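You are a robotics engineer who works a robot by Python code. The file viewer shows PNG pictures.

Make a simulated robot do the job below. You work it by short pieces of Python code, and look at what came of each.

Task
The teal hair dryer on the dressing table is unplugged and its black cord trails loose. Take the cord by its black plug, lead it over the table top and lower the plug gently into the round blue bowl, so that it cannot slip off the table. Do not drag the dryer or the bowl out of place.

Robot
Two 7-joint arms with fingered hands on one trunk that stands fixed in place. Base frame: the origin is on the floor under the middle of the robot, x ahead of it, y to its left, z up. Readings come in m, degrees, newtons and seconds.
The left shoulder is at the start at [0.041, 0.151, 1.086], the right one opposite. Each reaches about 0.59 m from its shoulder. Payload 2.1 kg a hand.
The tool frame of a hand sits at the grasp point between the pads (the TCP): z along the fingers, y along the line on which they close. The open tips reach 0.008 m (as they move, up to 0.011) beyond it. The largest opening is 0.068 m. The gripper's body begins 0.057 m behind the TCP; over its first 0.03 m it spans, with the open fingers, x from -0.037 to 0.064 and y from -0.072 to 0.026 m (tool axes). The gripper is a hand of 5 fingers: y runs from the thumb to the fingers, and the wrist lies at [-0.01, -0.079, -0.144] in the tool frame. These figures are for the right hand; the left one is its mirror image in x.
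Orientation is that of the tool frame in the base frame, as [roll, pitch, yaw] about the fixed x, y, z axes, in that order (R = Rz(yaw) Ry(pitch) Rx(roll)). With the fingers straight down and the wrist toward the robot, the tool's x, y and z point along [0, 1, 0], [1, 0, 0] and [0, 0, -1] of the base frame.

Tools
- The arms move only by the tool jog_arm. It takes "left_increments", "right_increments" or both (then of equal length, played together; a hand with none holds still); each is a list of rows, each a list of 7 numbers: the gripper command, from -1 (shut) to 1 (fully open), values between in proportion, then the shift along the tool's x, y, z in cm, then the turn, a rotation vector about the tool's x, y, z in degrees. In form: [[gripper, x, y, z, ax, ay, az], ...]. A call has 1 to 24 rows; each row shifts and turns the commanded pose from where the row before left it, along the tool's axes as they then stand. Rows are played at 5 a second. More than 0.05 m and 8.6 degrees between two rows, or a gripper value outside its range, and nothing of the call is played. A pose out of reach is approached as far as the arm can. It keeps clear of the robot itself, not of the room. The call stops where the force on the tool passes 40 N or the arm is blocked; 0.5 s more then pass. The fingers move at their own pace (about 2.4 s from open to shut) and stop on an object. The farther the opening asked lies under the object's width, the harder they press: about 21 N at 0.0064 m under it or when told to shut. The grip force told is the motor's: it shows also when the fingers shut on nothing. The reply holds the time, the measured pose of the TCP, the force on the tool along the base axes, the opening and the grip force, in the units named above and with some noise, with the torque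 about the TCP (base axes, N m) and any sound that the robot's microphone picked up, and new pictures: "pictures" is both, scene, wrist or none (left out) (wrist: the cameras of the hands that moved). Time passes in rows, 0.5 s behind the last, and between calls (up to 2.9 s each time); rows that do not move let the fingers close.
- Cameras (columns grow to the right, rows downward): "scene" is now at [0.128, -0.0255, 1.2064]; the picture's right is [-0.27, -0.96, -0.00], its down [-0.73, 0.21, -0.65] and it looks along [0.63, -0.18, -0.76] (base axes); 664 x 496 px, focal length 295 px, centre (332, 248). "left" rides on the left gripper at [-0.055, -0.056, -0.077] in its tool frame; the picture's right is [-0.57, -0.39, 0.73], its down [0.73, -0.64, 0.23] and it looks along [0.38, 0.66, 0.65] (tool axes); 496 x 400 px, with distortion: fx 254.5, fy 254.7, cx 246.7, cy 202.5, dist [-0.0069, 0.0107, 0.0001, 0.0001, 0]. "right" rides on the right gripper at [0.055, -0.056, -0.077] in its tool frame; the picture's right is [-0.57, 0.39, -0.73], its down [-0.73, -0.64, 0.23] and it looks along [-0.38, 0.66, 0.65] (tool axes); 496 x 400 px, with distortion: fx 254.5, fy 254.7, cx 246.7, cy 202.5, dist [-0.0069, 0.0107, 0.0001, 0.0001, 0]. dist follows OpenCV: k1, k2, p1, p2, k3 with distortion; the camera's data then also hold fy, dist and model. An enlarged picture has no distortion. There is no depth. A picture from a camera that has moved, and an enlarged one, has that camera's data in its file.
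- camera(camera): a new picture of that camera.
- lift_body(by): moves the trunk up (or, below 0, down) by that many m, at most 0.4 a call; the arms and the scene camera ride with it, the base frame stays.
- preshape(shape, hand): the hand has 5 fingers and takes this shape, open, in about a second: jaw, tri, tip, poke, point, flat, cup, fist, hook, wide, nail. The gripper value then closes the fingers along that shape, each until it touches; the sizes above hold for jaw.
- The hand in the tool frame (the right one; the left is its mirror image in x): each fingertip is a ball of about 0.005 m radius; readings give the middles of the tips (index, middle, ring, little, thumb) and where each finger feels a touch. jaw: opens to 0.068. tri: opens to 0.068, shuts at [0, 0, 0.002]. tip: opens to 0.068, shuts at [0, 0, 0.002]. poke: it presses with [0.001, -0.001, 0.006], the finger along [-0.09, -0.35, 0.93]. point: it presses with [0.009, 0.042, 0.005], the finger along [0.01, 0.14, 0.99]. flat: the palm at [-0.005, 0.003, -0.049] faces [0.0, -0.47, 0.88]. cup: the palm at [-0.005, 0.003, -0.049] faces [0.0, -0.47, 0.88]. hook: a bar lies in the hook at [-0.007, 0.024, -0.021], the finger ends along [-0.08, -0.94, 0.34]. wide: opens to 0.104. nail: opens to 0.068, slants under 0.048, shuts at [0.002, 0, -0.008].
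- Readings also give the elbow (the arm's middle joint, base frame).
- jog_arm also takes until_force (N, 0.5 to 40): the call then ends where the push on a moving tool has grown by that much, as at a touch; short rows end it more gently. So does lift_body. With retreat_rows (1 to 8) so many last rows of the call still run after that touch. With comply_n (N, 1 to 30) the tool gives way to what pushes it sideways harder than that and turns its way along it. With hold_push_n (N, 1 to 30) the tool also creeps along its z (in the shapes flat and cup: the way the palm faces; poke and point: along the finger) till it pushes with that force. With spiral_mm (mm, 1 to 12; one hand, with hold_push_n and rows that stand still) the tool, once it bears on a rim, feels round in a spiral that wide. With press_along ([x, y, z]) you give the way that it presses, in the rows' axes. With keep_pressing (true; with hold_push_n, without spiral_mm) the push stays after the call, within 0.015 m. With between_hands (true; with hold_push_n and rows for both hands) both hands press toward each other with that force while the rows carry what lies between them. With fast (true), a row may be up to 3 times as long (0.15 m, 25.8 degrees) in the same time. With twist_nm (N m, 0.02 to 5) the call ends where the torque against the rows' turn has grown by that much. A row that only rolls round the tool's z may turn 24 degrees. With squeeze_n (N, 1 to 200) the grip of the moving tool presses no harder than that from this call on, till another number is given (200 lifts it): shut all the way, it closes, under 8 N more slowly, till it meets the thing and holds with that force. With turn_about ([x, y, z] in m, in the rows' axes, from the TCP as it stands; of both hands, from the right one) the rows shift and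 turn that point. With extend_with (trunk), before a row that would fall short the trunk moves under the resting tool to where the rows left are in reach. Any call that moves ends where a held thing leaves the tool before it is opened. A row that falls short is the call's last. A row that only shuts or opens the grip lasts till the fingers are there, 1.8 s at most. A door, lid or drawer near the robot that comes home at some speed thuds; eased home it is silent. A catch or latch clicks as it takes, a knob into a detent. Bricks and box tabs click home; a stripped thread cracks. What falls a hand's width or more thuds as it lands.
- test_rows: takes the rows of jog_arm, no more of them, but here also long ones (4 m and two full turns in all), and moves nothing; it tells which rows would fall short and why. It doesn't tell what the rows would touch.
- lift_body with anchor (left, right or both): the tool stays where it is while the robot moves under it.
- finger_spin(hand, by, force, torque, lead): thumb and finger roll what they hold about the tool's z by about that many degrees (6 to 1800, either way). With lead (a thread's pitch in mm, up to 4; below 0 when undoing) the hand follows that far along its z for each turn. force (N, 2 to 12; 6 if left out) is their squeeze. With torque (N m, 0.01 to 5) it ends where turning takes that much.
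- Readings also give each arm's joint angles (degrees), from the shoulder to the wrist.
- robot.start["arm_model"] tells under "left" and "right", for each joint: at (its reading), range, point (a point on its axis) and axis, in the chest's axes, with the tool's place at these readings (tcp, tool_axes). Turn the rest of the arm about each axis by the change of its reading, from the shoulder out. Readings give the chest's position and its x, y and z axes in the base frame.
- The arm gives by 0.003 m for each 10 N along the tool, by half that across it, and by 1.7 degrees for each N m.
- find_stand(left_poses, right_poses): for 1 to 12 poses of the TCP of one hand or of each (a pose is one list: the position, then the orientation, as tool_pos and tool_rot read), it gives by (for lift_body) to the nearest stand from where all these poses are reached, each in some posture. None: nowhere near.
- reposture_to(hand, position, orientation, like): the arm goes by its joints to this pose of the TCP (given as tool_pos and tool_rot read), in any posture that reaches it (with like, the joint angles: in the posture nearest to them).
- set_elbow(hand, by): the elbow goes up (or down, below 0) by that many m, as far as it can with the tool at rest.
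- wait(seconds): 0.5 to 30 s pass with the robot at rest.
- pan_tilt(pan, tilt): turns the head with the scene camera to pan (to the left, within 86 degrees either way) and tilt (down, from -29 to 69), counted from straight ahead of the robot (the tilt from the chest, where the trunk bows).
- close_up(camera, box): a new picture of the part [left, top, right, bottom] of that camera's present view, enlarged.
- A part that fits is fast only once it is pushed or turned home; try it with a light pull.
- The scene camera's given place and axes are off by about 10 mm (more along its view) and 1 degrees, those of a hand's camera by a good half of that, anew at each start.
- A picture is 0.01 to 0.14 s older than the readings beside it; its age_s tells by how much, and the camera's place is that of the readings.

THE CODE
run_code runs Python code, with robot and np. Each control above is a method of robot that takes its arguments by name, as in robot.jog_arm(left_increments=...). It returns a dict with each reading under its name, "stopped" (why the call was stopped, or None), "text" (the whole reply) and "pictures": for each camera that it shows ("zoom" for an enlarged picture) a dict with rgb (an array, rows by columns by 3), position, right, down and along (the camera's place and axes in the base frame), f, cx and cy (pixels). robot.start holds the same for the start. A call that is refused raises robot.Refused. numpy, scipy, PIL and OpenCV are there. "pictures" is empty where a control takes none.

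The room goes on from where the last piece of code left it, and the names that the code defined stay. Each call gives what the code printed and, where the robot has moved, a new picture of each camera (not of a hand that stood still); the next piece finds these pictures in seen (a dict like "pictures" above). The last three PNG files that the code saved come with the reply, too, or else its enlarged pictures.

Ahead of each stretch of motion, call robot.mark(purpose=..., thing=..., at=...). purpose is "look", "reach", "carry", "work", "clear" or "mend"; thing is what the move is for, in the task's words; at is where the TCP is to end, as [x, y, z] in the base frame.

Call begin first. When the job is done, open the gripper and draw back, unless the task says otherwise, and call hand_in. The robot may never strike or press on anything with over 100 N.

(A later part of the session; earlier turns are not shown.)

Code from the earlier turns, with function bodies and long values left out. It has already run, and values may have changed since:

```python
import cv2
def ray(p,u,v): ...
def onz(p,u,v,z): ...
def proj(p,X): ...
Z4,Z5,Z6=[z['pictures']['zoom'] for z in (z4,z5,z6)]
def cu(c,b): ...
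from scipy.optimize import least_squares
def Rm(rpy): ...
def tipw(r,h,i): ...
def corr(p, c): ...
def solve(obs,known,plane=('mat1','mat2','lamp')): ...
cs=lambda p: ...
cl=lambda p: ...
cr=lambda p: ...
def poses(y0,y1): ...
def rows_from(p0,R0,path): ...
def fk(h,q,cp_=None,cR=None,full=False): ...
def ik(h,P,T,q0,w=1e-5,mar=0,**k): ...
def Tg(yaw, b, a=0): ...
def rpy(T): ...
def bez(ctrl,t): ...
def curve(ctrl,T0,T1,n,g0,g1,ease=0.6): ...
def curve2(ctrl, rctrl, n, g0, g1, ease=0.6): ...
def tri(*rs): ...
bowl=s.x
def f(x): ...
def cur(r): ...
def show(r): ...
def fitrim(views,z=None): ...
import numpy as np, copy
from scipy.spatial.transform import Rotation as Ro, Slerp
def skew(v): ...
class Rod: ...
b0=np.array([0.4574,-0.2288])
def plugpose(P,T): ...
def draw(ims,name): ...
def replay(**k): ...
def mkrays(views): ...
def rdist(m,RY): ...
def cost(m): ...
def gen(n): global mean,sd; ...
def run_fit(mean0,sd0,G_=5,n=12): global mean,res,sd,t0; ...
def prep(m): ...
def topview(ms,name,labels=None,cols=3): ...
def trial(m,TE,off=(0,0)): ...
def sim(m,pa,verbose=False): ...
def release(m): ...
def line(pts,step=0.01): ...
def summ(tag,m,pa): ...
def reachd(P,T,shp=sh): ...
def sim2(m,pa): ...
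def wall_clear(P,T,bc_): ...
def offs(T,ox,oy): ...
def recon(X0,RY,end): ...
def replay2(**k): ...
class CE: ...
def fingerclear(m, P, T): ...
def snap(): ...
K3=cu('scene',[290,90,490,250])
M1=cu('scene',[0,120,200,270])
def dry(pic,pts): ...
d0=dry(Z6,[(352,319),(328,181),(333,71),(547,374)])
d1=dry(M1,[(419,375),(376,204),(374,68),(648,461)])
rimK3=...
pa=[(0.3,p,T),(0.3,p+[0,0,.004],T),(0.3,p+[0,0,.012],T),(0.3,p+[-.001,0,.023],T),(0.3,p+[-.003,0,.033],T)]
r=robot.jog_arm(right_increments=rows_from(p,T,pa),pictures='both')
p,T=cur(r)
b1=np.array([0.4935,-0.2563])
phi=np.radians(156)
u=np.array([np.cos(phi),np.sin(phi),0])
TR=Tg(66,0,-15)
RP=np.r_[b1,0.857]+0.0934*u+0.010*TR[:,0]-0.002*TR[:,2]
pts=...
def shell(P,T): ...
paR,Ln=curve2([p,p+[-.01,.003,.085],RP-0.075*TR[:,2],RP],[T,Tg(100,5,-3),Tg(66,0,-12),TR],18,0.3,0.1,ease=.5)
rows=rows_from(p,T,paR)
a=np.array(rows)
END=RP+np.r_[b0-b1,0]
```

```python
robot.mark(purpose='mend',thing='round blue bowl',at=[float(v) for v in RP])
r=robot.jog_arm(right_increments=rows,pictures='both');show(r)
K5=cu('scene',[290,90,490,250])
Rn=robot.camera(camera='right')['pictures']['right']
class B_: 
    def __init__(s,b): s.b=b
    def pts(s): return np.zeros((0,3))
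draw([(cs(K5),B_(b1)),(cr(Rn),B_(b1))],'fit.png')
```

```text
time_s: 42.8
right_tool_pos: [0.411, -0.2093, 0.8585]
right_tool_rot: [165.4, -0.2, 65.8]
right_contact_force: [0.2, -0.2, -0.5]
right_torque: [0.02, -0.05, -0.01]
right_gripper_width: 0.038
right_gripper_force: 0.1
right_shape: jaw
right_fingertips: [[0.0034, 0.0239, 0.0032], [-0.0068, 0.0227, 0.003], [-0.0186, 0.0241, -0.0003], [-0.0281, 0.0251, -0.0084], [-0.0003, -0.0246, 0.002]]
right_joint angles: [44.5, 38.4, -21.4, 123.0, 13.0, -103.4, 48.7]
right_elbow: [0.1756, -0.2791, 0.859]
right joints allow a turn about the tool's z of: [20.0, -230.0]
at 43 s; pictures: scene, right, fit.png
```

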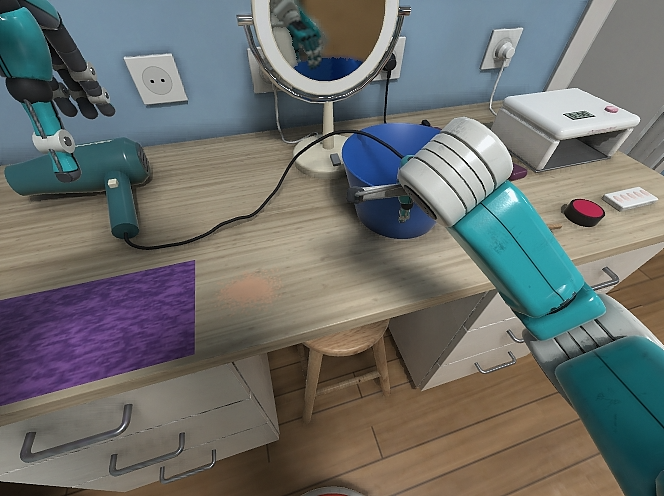

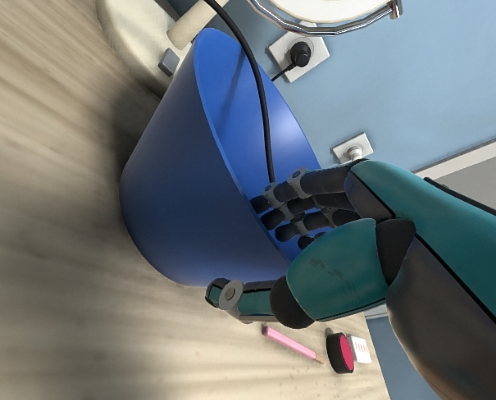

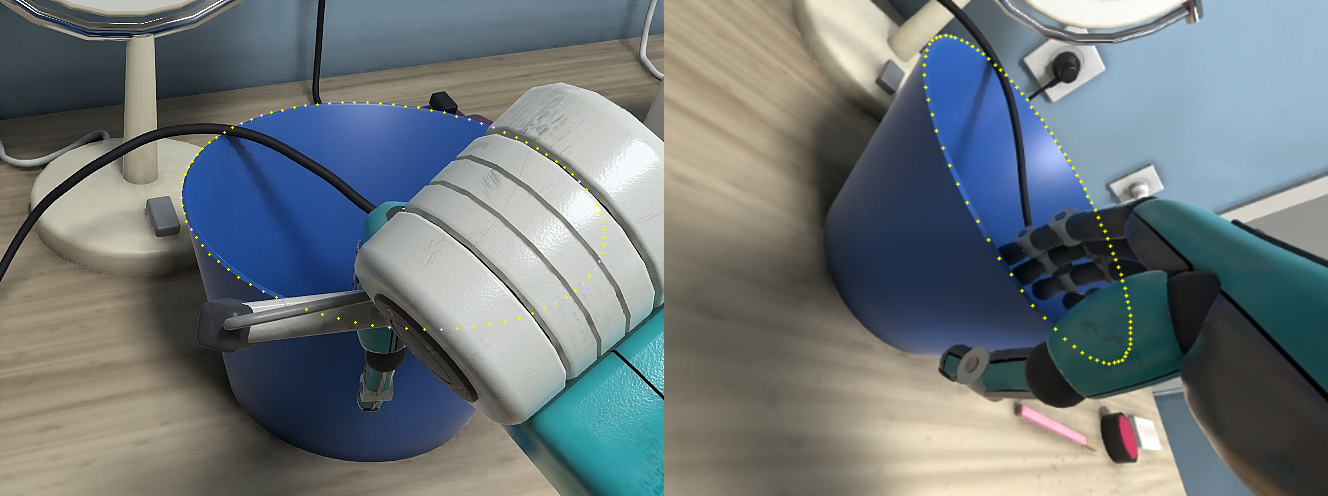

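```python
r=robot.jog_arm(right_increments=[[-1,0,0,0,0,0,0]],squeeze_n=8,pictures='both');show(r)
K5=cu('scene',[290,90,490,250]);Rn=robot.camera(camera='right')['pictures']['right']
draw([(cs(K5),B_(b1)),(cr(Rn),B_(b1))],'fit.png')
```

```text
time_s: 44.9
right_tool_pos: [0.4113, -0.2089, 0.8585]
right_tool_rot: [164.9, -0.1, 66.0]
right_contact_force: [1.1, 1.0, 0.8]
right_mean force: [0.13, 0.24, 0.29]
right_torque: [-0.03, 0.04, 0.04]
right_gripper_width: 0.0003
right_gripper_force: 8.2
right_shape: jaw
right_fingertips: [[0.0031, 0.0039, 0.0024], [-0.006, 0.0017, 0.0035], [-0.0191, 0.0034, -0.0004], [-0.0297, 0.0029, -0.0074], [0.0007, -0.0061, 0.0025]]
right_touch: [[0.0041, 0.0015, 0.0015], [-0.006, -0.0008, 0.0036], [-0.0184, 0.0001, -0.0007], [-0.0292, 0.0002, -0.0084], [-0.0002, -0.0023, 0.0023]]
right_joint angles: [44.3, 38.4, -21.5, 123.2, 12.7, -103.0, 48.7]
right_elbow: [0.1756, -0.2791, 0.859]
right joints allow a turn about the tool's z of: [20.0, -230.0]
at 45 s; pictures: scene, right, fit.png
```

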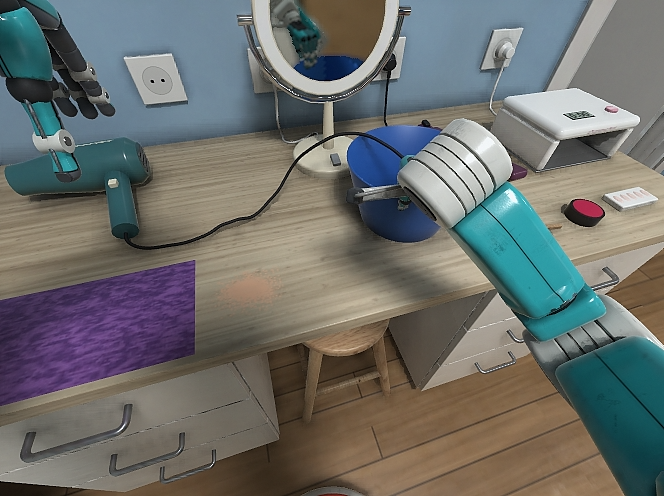

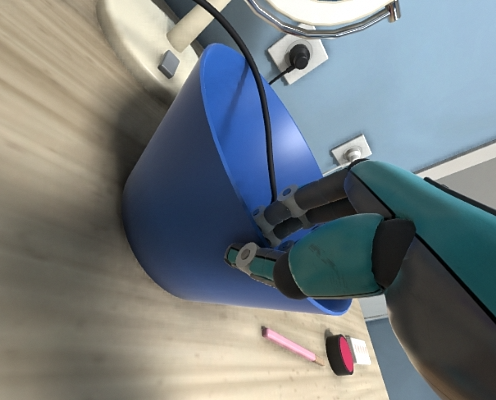

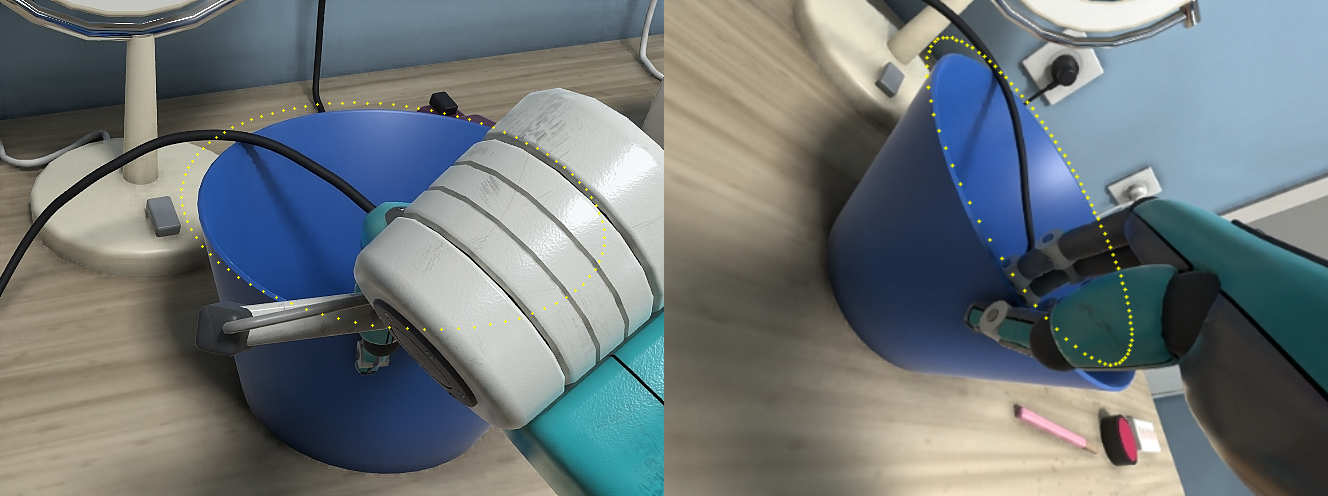

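```python
rimK5=[(198,200),(207,170),(240,138),(290,118),(350,110),(420,112),(480,123),(208,238),(235,270),(270,293)]
f1=fitrim([(cs(K5),rimK5)],bowl[2]);print(f1)
def fitc(views):
    s=least_squares(lambda x:[np.linalg.norm(onz(p_,u,v,bowl[2])[:2]-x)-.0989 for p_,pts in views for u,v in pts],b0+[.01,-.01]);return s.x,np.abs(s.fun).max()
b2,e=fitc([(cs(K5),rimK5)]);print(b2,e)
p,T=cur(r)
ang=np.arctan2(*(b1-p[:2])[::-1])-np.arctan2(*(b2-p[:2])[::-1]);print(np.degrees(ang))
Rz=Ro.from_rotvec([0,0,ang]).as_matrix()
END=np.r_[b0-(Rz[:2,:2]@(b2-p[:2])),p[2]+.0005];TEND=Rz@T;print(END,END-p)
pa=curve([p,END],T,TEND,12,-1,-1,ease=.8)
rows=rows_from(p,T,pa);tx=robot.test_rows(right_increments=rows)['text'].split('\n')[0];print(tx)
assert tx.startswith('every') and e<.003 and abs(np.degrees(ang))<10
robot.mark(purpose='mend',thing='round blue bowl',at=[float(v) for v in END])
r=robot.jog_arm(right_increments=rows,pictures='both');show(r)
K6=cu('scene',[280,110,480,280]);Rn=robot.camera(camera='right')['pictures']['right']
draw([(cs(K6),B_(b0)),(cr(Rn),B_(b0))],'fit.png')
```

```text
(array([ 0.4844, -0.2614,  1.8731,  0.0989]), np.float64(0.0009934673022393287))
[ 0.4845 -0.2614] 0.0009907794027328026
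5.704238219354909
[ 0.3794 -0.1838  0.859 ] [-0.0319  0.0251  0.0005]
every row is in reach
time_s: 47.6
right_tool_pos: [0.3793, -0.1838, 0.8581]
right_tool_rot: [165.3, 0.1, 71.3]
right_contact_force: [0.6, -0.3, 0.2]
right_torque: [0.02, -0.02, 0.02]
right_gripper_width: 0.0
right_gripper_force: 4.9
right_shape: jaw
right_fingertips: [[0.004, 0.0046, 0.0027], [-0.008, 0.0005, 0.0015], [-0.0194, 0.0008, 0.0], [-0.0287, 0.0002, -0.0085], [0.0009, -0.0072, 0.002]]
right_touch: [[0.0047, 0.0035, 0.0018], [-0.0078, -0.0017, 0.0027], [-0.0184, -0.0017, -0.0002], [-0.0282, -0.003, -0.0083], [-0.0015, -0.0043, 0.0018]]
right_joint angles: [40.7, 38.5, -21.6, 134.3, 14.4, -108.0, 49.5]
right_elbow: [0.1698, -0.2819, 0.8496]
right joints allow a turn about the tool's z of: [10.0, -240.0]
at 48 s; pictures: scene, right, fit.png
```

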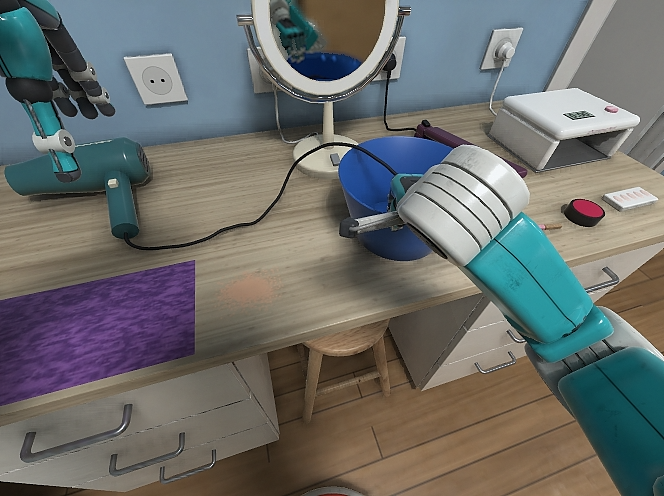

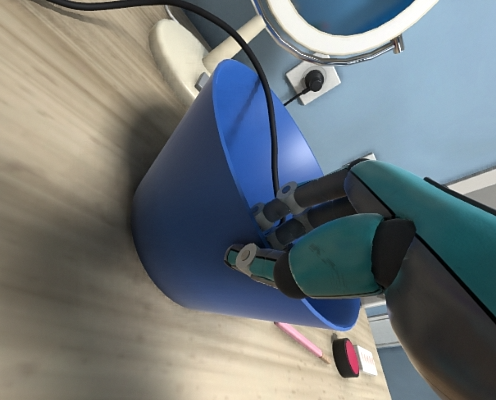

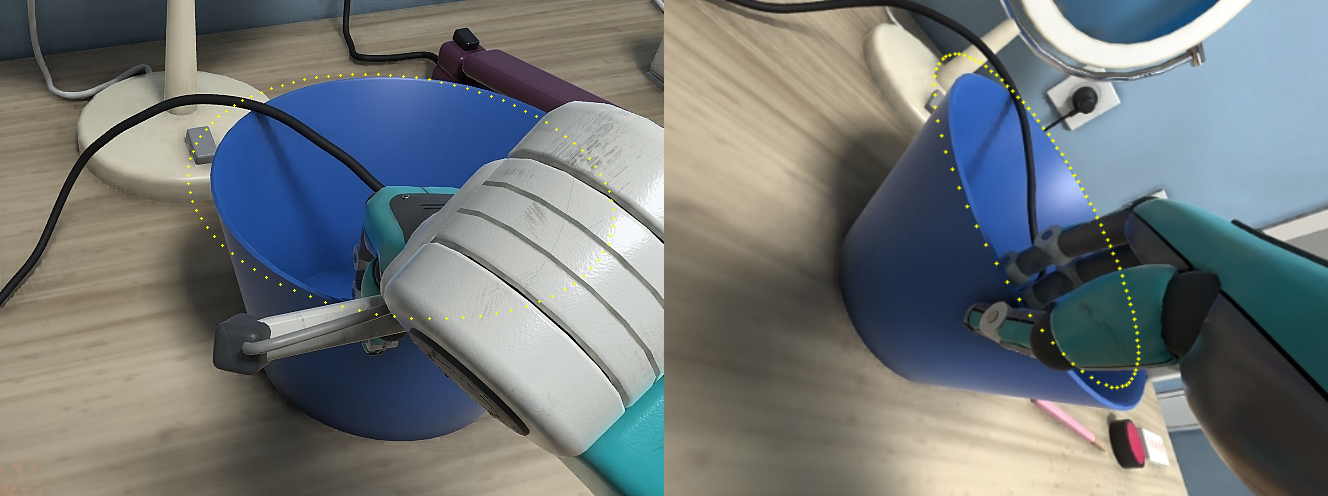

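```python
rimK6=[(210,175),(219,143),(250,111),(310,87),(380,78),(450,82),(510,96),(220,215),(250,253),(295,286)]
b3,e=fitc([(cs(K6),rimK6)]);print(b3,b3-b0,e)
p,T=cur(r)
END=p+np.r_[(b0-b3)*1.15,0]
pa=curve([p,END],T,T,5,-1,-1,ease=.8)
rows=rows_from(p,T,pa);tx=robot.test_rows(right_increments=rows)['text'].split('\n')[0];print(tx)
assert tx.startswith('every') and e<.003 and np.linalg.norm(b0-b3)<.02
robot.mark(purpose='mend',thing='round blue bowl',at=[float(v) for v in END])
r=robot.jog_arm(right_increments=rows,pictures='both');show(r)
K7=cu('scene',[280,110,480,280]);Rn=robot.camera(camera='right')['pictures']['right']
draw([(cs(K7),B_(b0)),(cr(Rn),B_(b0))],'fit.png')
```

```text
[ 0.4509 -0.2377] [-0.0065 -0.0089] 0.002219661436847417
every row is in reach
time_s: 49.1
right_tool_pos: [0.3863, -0.173, 0.8601]
right_tool_rot: [165.3, 0.0, 71.2]
right_contact_force: [-1.1, -0.4, -0.2]
right_torque: [-0.02, 0.0, -0.02]
right_gripper_width: 0.0
right_gripper_force: 5.2
right_shape: jaw
right_fingertips: [[0.004, 0.0046, 0.0027], [-0.008, 0.0005, 0.0015], [-0.0172, -0.0002, 0.0005], [-0.0281, -0.0005, -0.0088], [0.0009, -0.0072, 0.002]]
right_touch: [[0.0061, 0.0032, 0.0017], [-0.0073, -0.0021, 0.0017], -, -, [-0.0007, -0.0051, 0.0017]]
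right_joint angles: [43.7, 35.9, -24.5, 132.0, 12.5, -109.0, 49.5]
right_elbow: [0.1767, -0.2717, 0.8524]
right joints allow a turn about the tool's z of: [10.0, -240.0]
at 49 s; pictures: scene, right, fit.png
```

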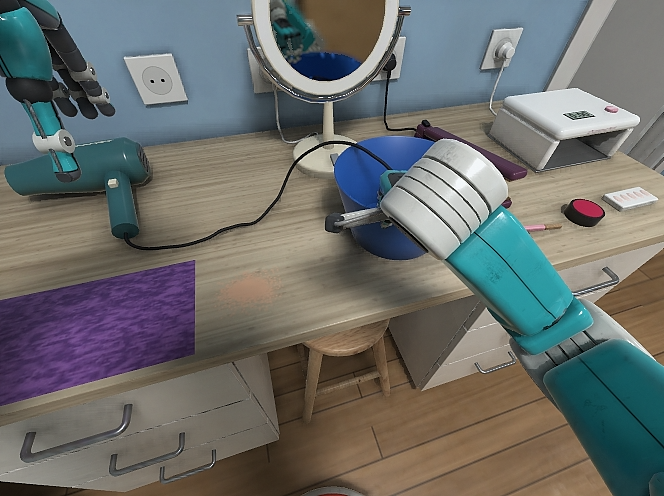

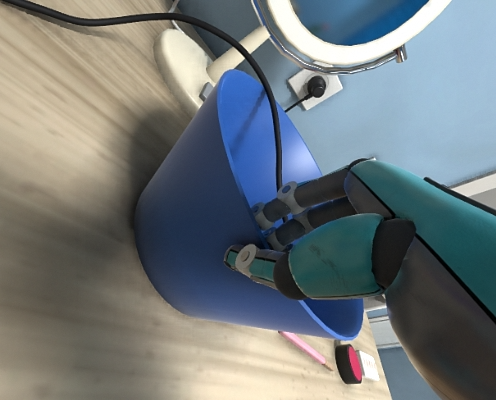

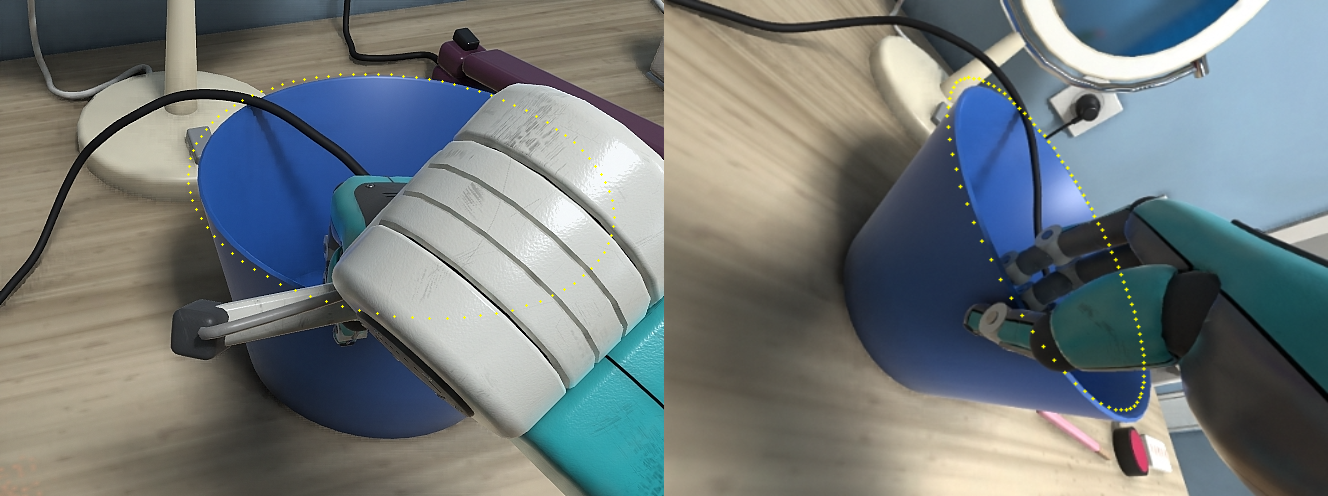

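```python
p,T=cur(r)
OUT=np.array([0.365,-0.30,0.99])
pa,_=curve2([p,p-0.075*T[:,2]+[.008,0,0],[.365,-.21,.98],OUT],[T,T,Tg(84,0,-14),Tg(90,0,-10)],12,0.3,1,ease=.7)
pa=[(0.3,p,T)]+pa
rows=rows_from(p,T,pa);tx=robot.test_rows(right_increments=rows)['text'].split('\n')[0];print(tx)
b1_=b1;b1=b0+[0,-.004];print([shell(P,Tq).min().round(3) for g,P,Tq in pa]);b1=b1_
assert tx.startswith('every')
robot.mark(purpose='clear',thing='round blue bowl',at=[float(v) for v in OUT])
r=robot.jog_arm(right_increments=rows,pictures='both');show(r)
N1=cu('scene',[280,110,480,280]);N2=cu('scene',[0,120,200,270]);N3=cu('right',[0,0,260,260])
```

```text
every row is in reach
[np.float64(0.022), np.float64(0.022), np.float64(0.02), np.float64(0.026), np.float64(0.04), np.float64(0.057), np.float64(0.073), np.float64(0.087), np.float64(0.097), np.float64(0.104), np.float64(0.109), np.float64(0.113), np.float64(0.116)]
time_s: 53.6
right_tool_pos: [0.3646, -0.3006, 0.9916]
right_tool_rot: [169.8, 0.0, 90.5]
right_contact_force: [0.2, 0.1, 0.3]
right_torque: [-0.03, -0.01, 0.01]
right_gripper_width: 0.068
right_gripper_force: 0.1
right_shape: jaw
right_fingertips: [[0.004, 0.0381, 0.0023], [-0.0076, 0.0381, 0.0027], [-0.0195, 0.0387, -0.0005], [-0.0278, 0.0371, -0.0126], [-0.0005, -0.039, 0.0008]]
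right_joint angles: [65.3, 69.4, -8.9, 107.3, 71.0, -96.7, 18.9]
right_elbow: [0.1354, -0.3555, 0.9647]
right joints allow a turn about the tool's z of: [140.0, -90.0]
at 54 s; pictures: scene, right, 214_zoom.png, 215_zoom.png, 216_zoom.png
```

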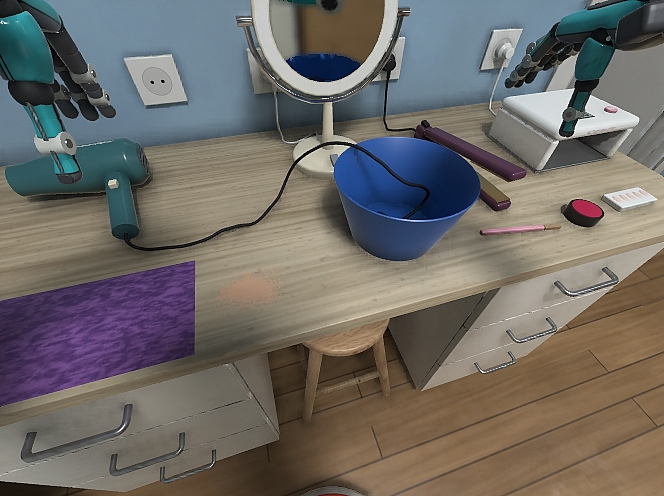

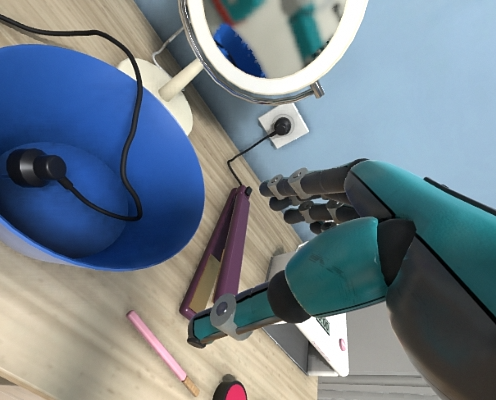

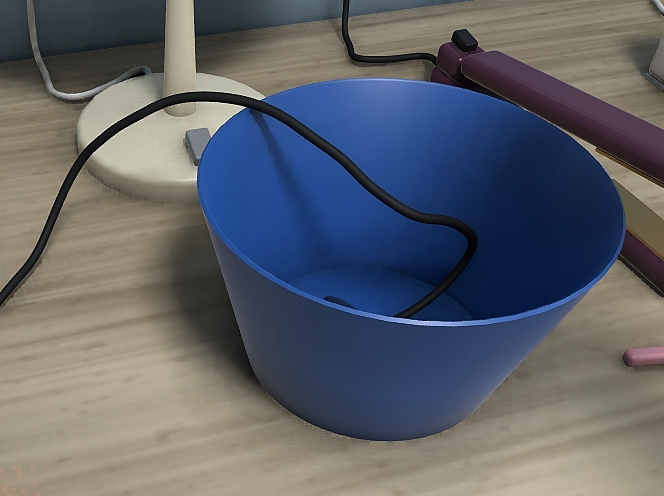

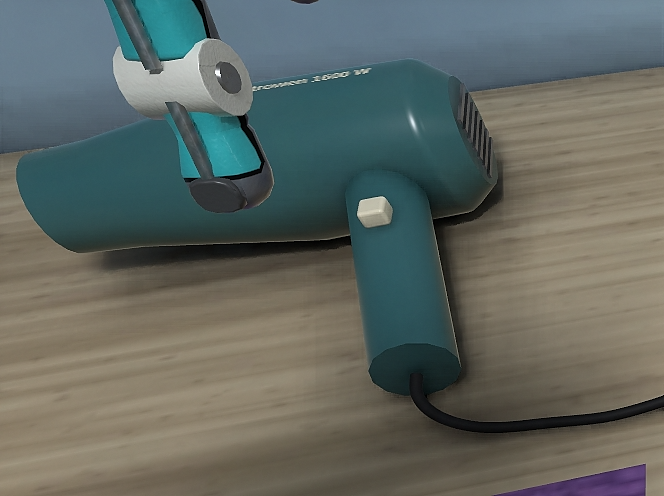

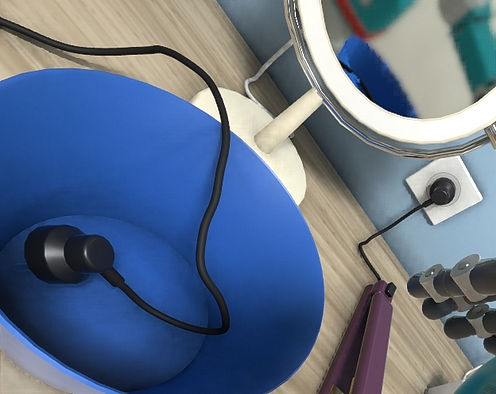

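```python
w=robot.wait(seconds=2)
N4=cu('scene',[280,110,480,280]);N5=cu('right',[0,0,260,260])
rimN=[(197,180),(206,148),(240,111),(300,86),(370,78),(450,86),(520,108),(580,146),(616,190),(625,230),(600,280),(550,308),(470,325),(390,320),(310,298),(250,265),(207,220)]
b4,e=fitc([(cs(N1),rimN)]);print('bowl offset',b4-b0,e)
print('dryer offset',dry(N2,[(416,378),(373,207),(371,70),(646,464)])-d0)
for a_,b_ in ((N1,N4),(N3,N5)):
    d=np.abs(cv2.blur(a_['rgb'],(5,5)).astype(int)-cv2.blur(b_['rgb'],(5,5))).max(2);print((d>30).sum())
```

```text
bowl offset [-0.0043 -0.0038] 0.0009470366797045826
dryer offset [[ 0.0043 -0.0133  0.    ]
 [ 0.0051 -0.0055  0.    ]
 [ 0.0116  0.003   0.    ]
 [ 0.     -0.0004  0.    ]]
0
0
at 56 s; pictures: scene, 219_zoom.png, 220_zoom.png
```

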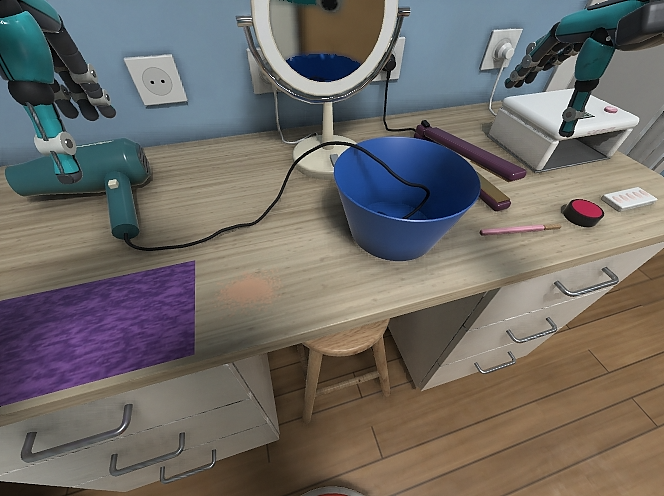

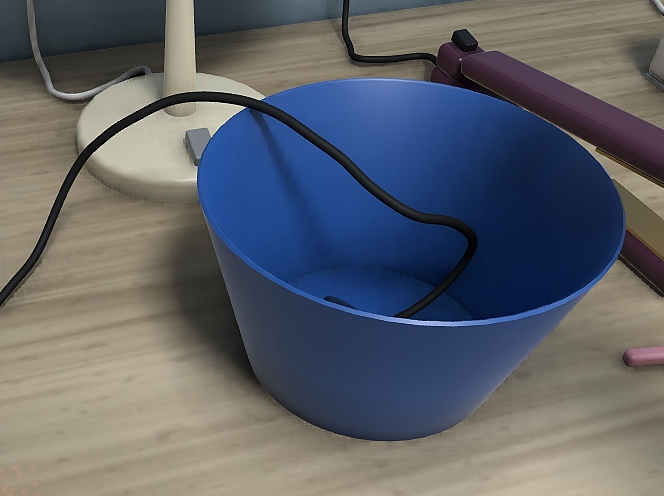

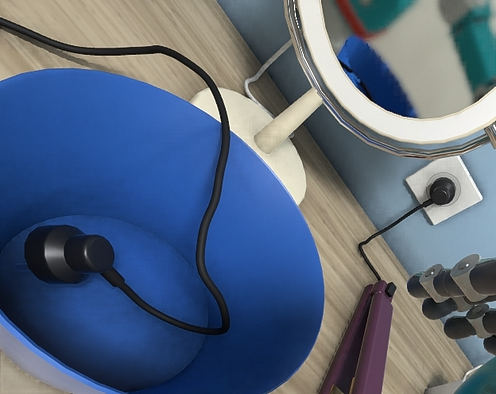

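Request:
hand_in()

```text
Handed in.
```

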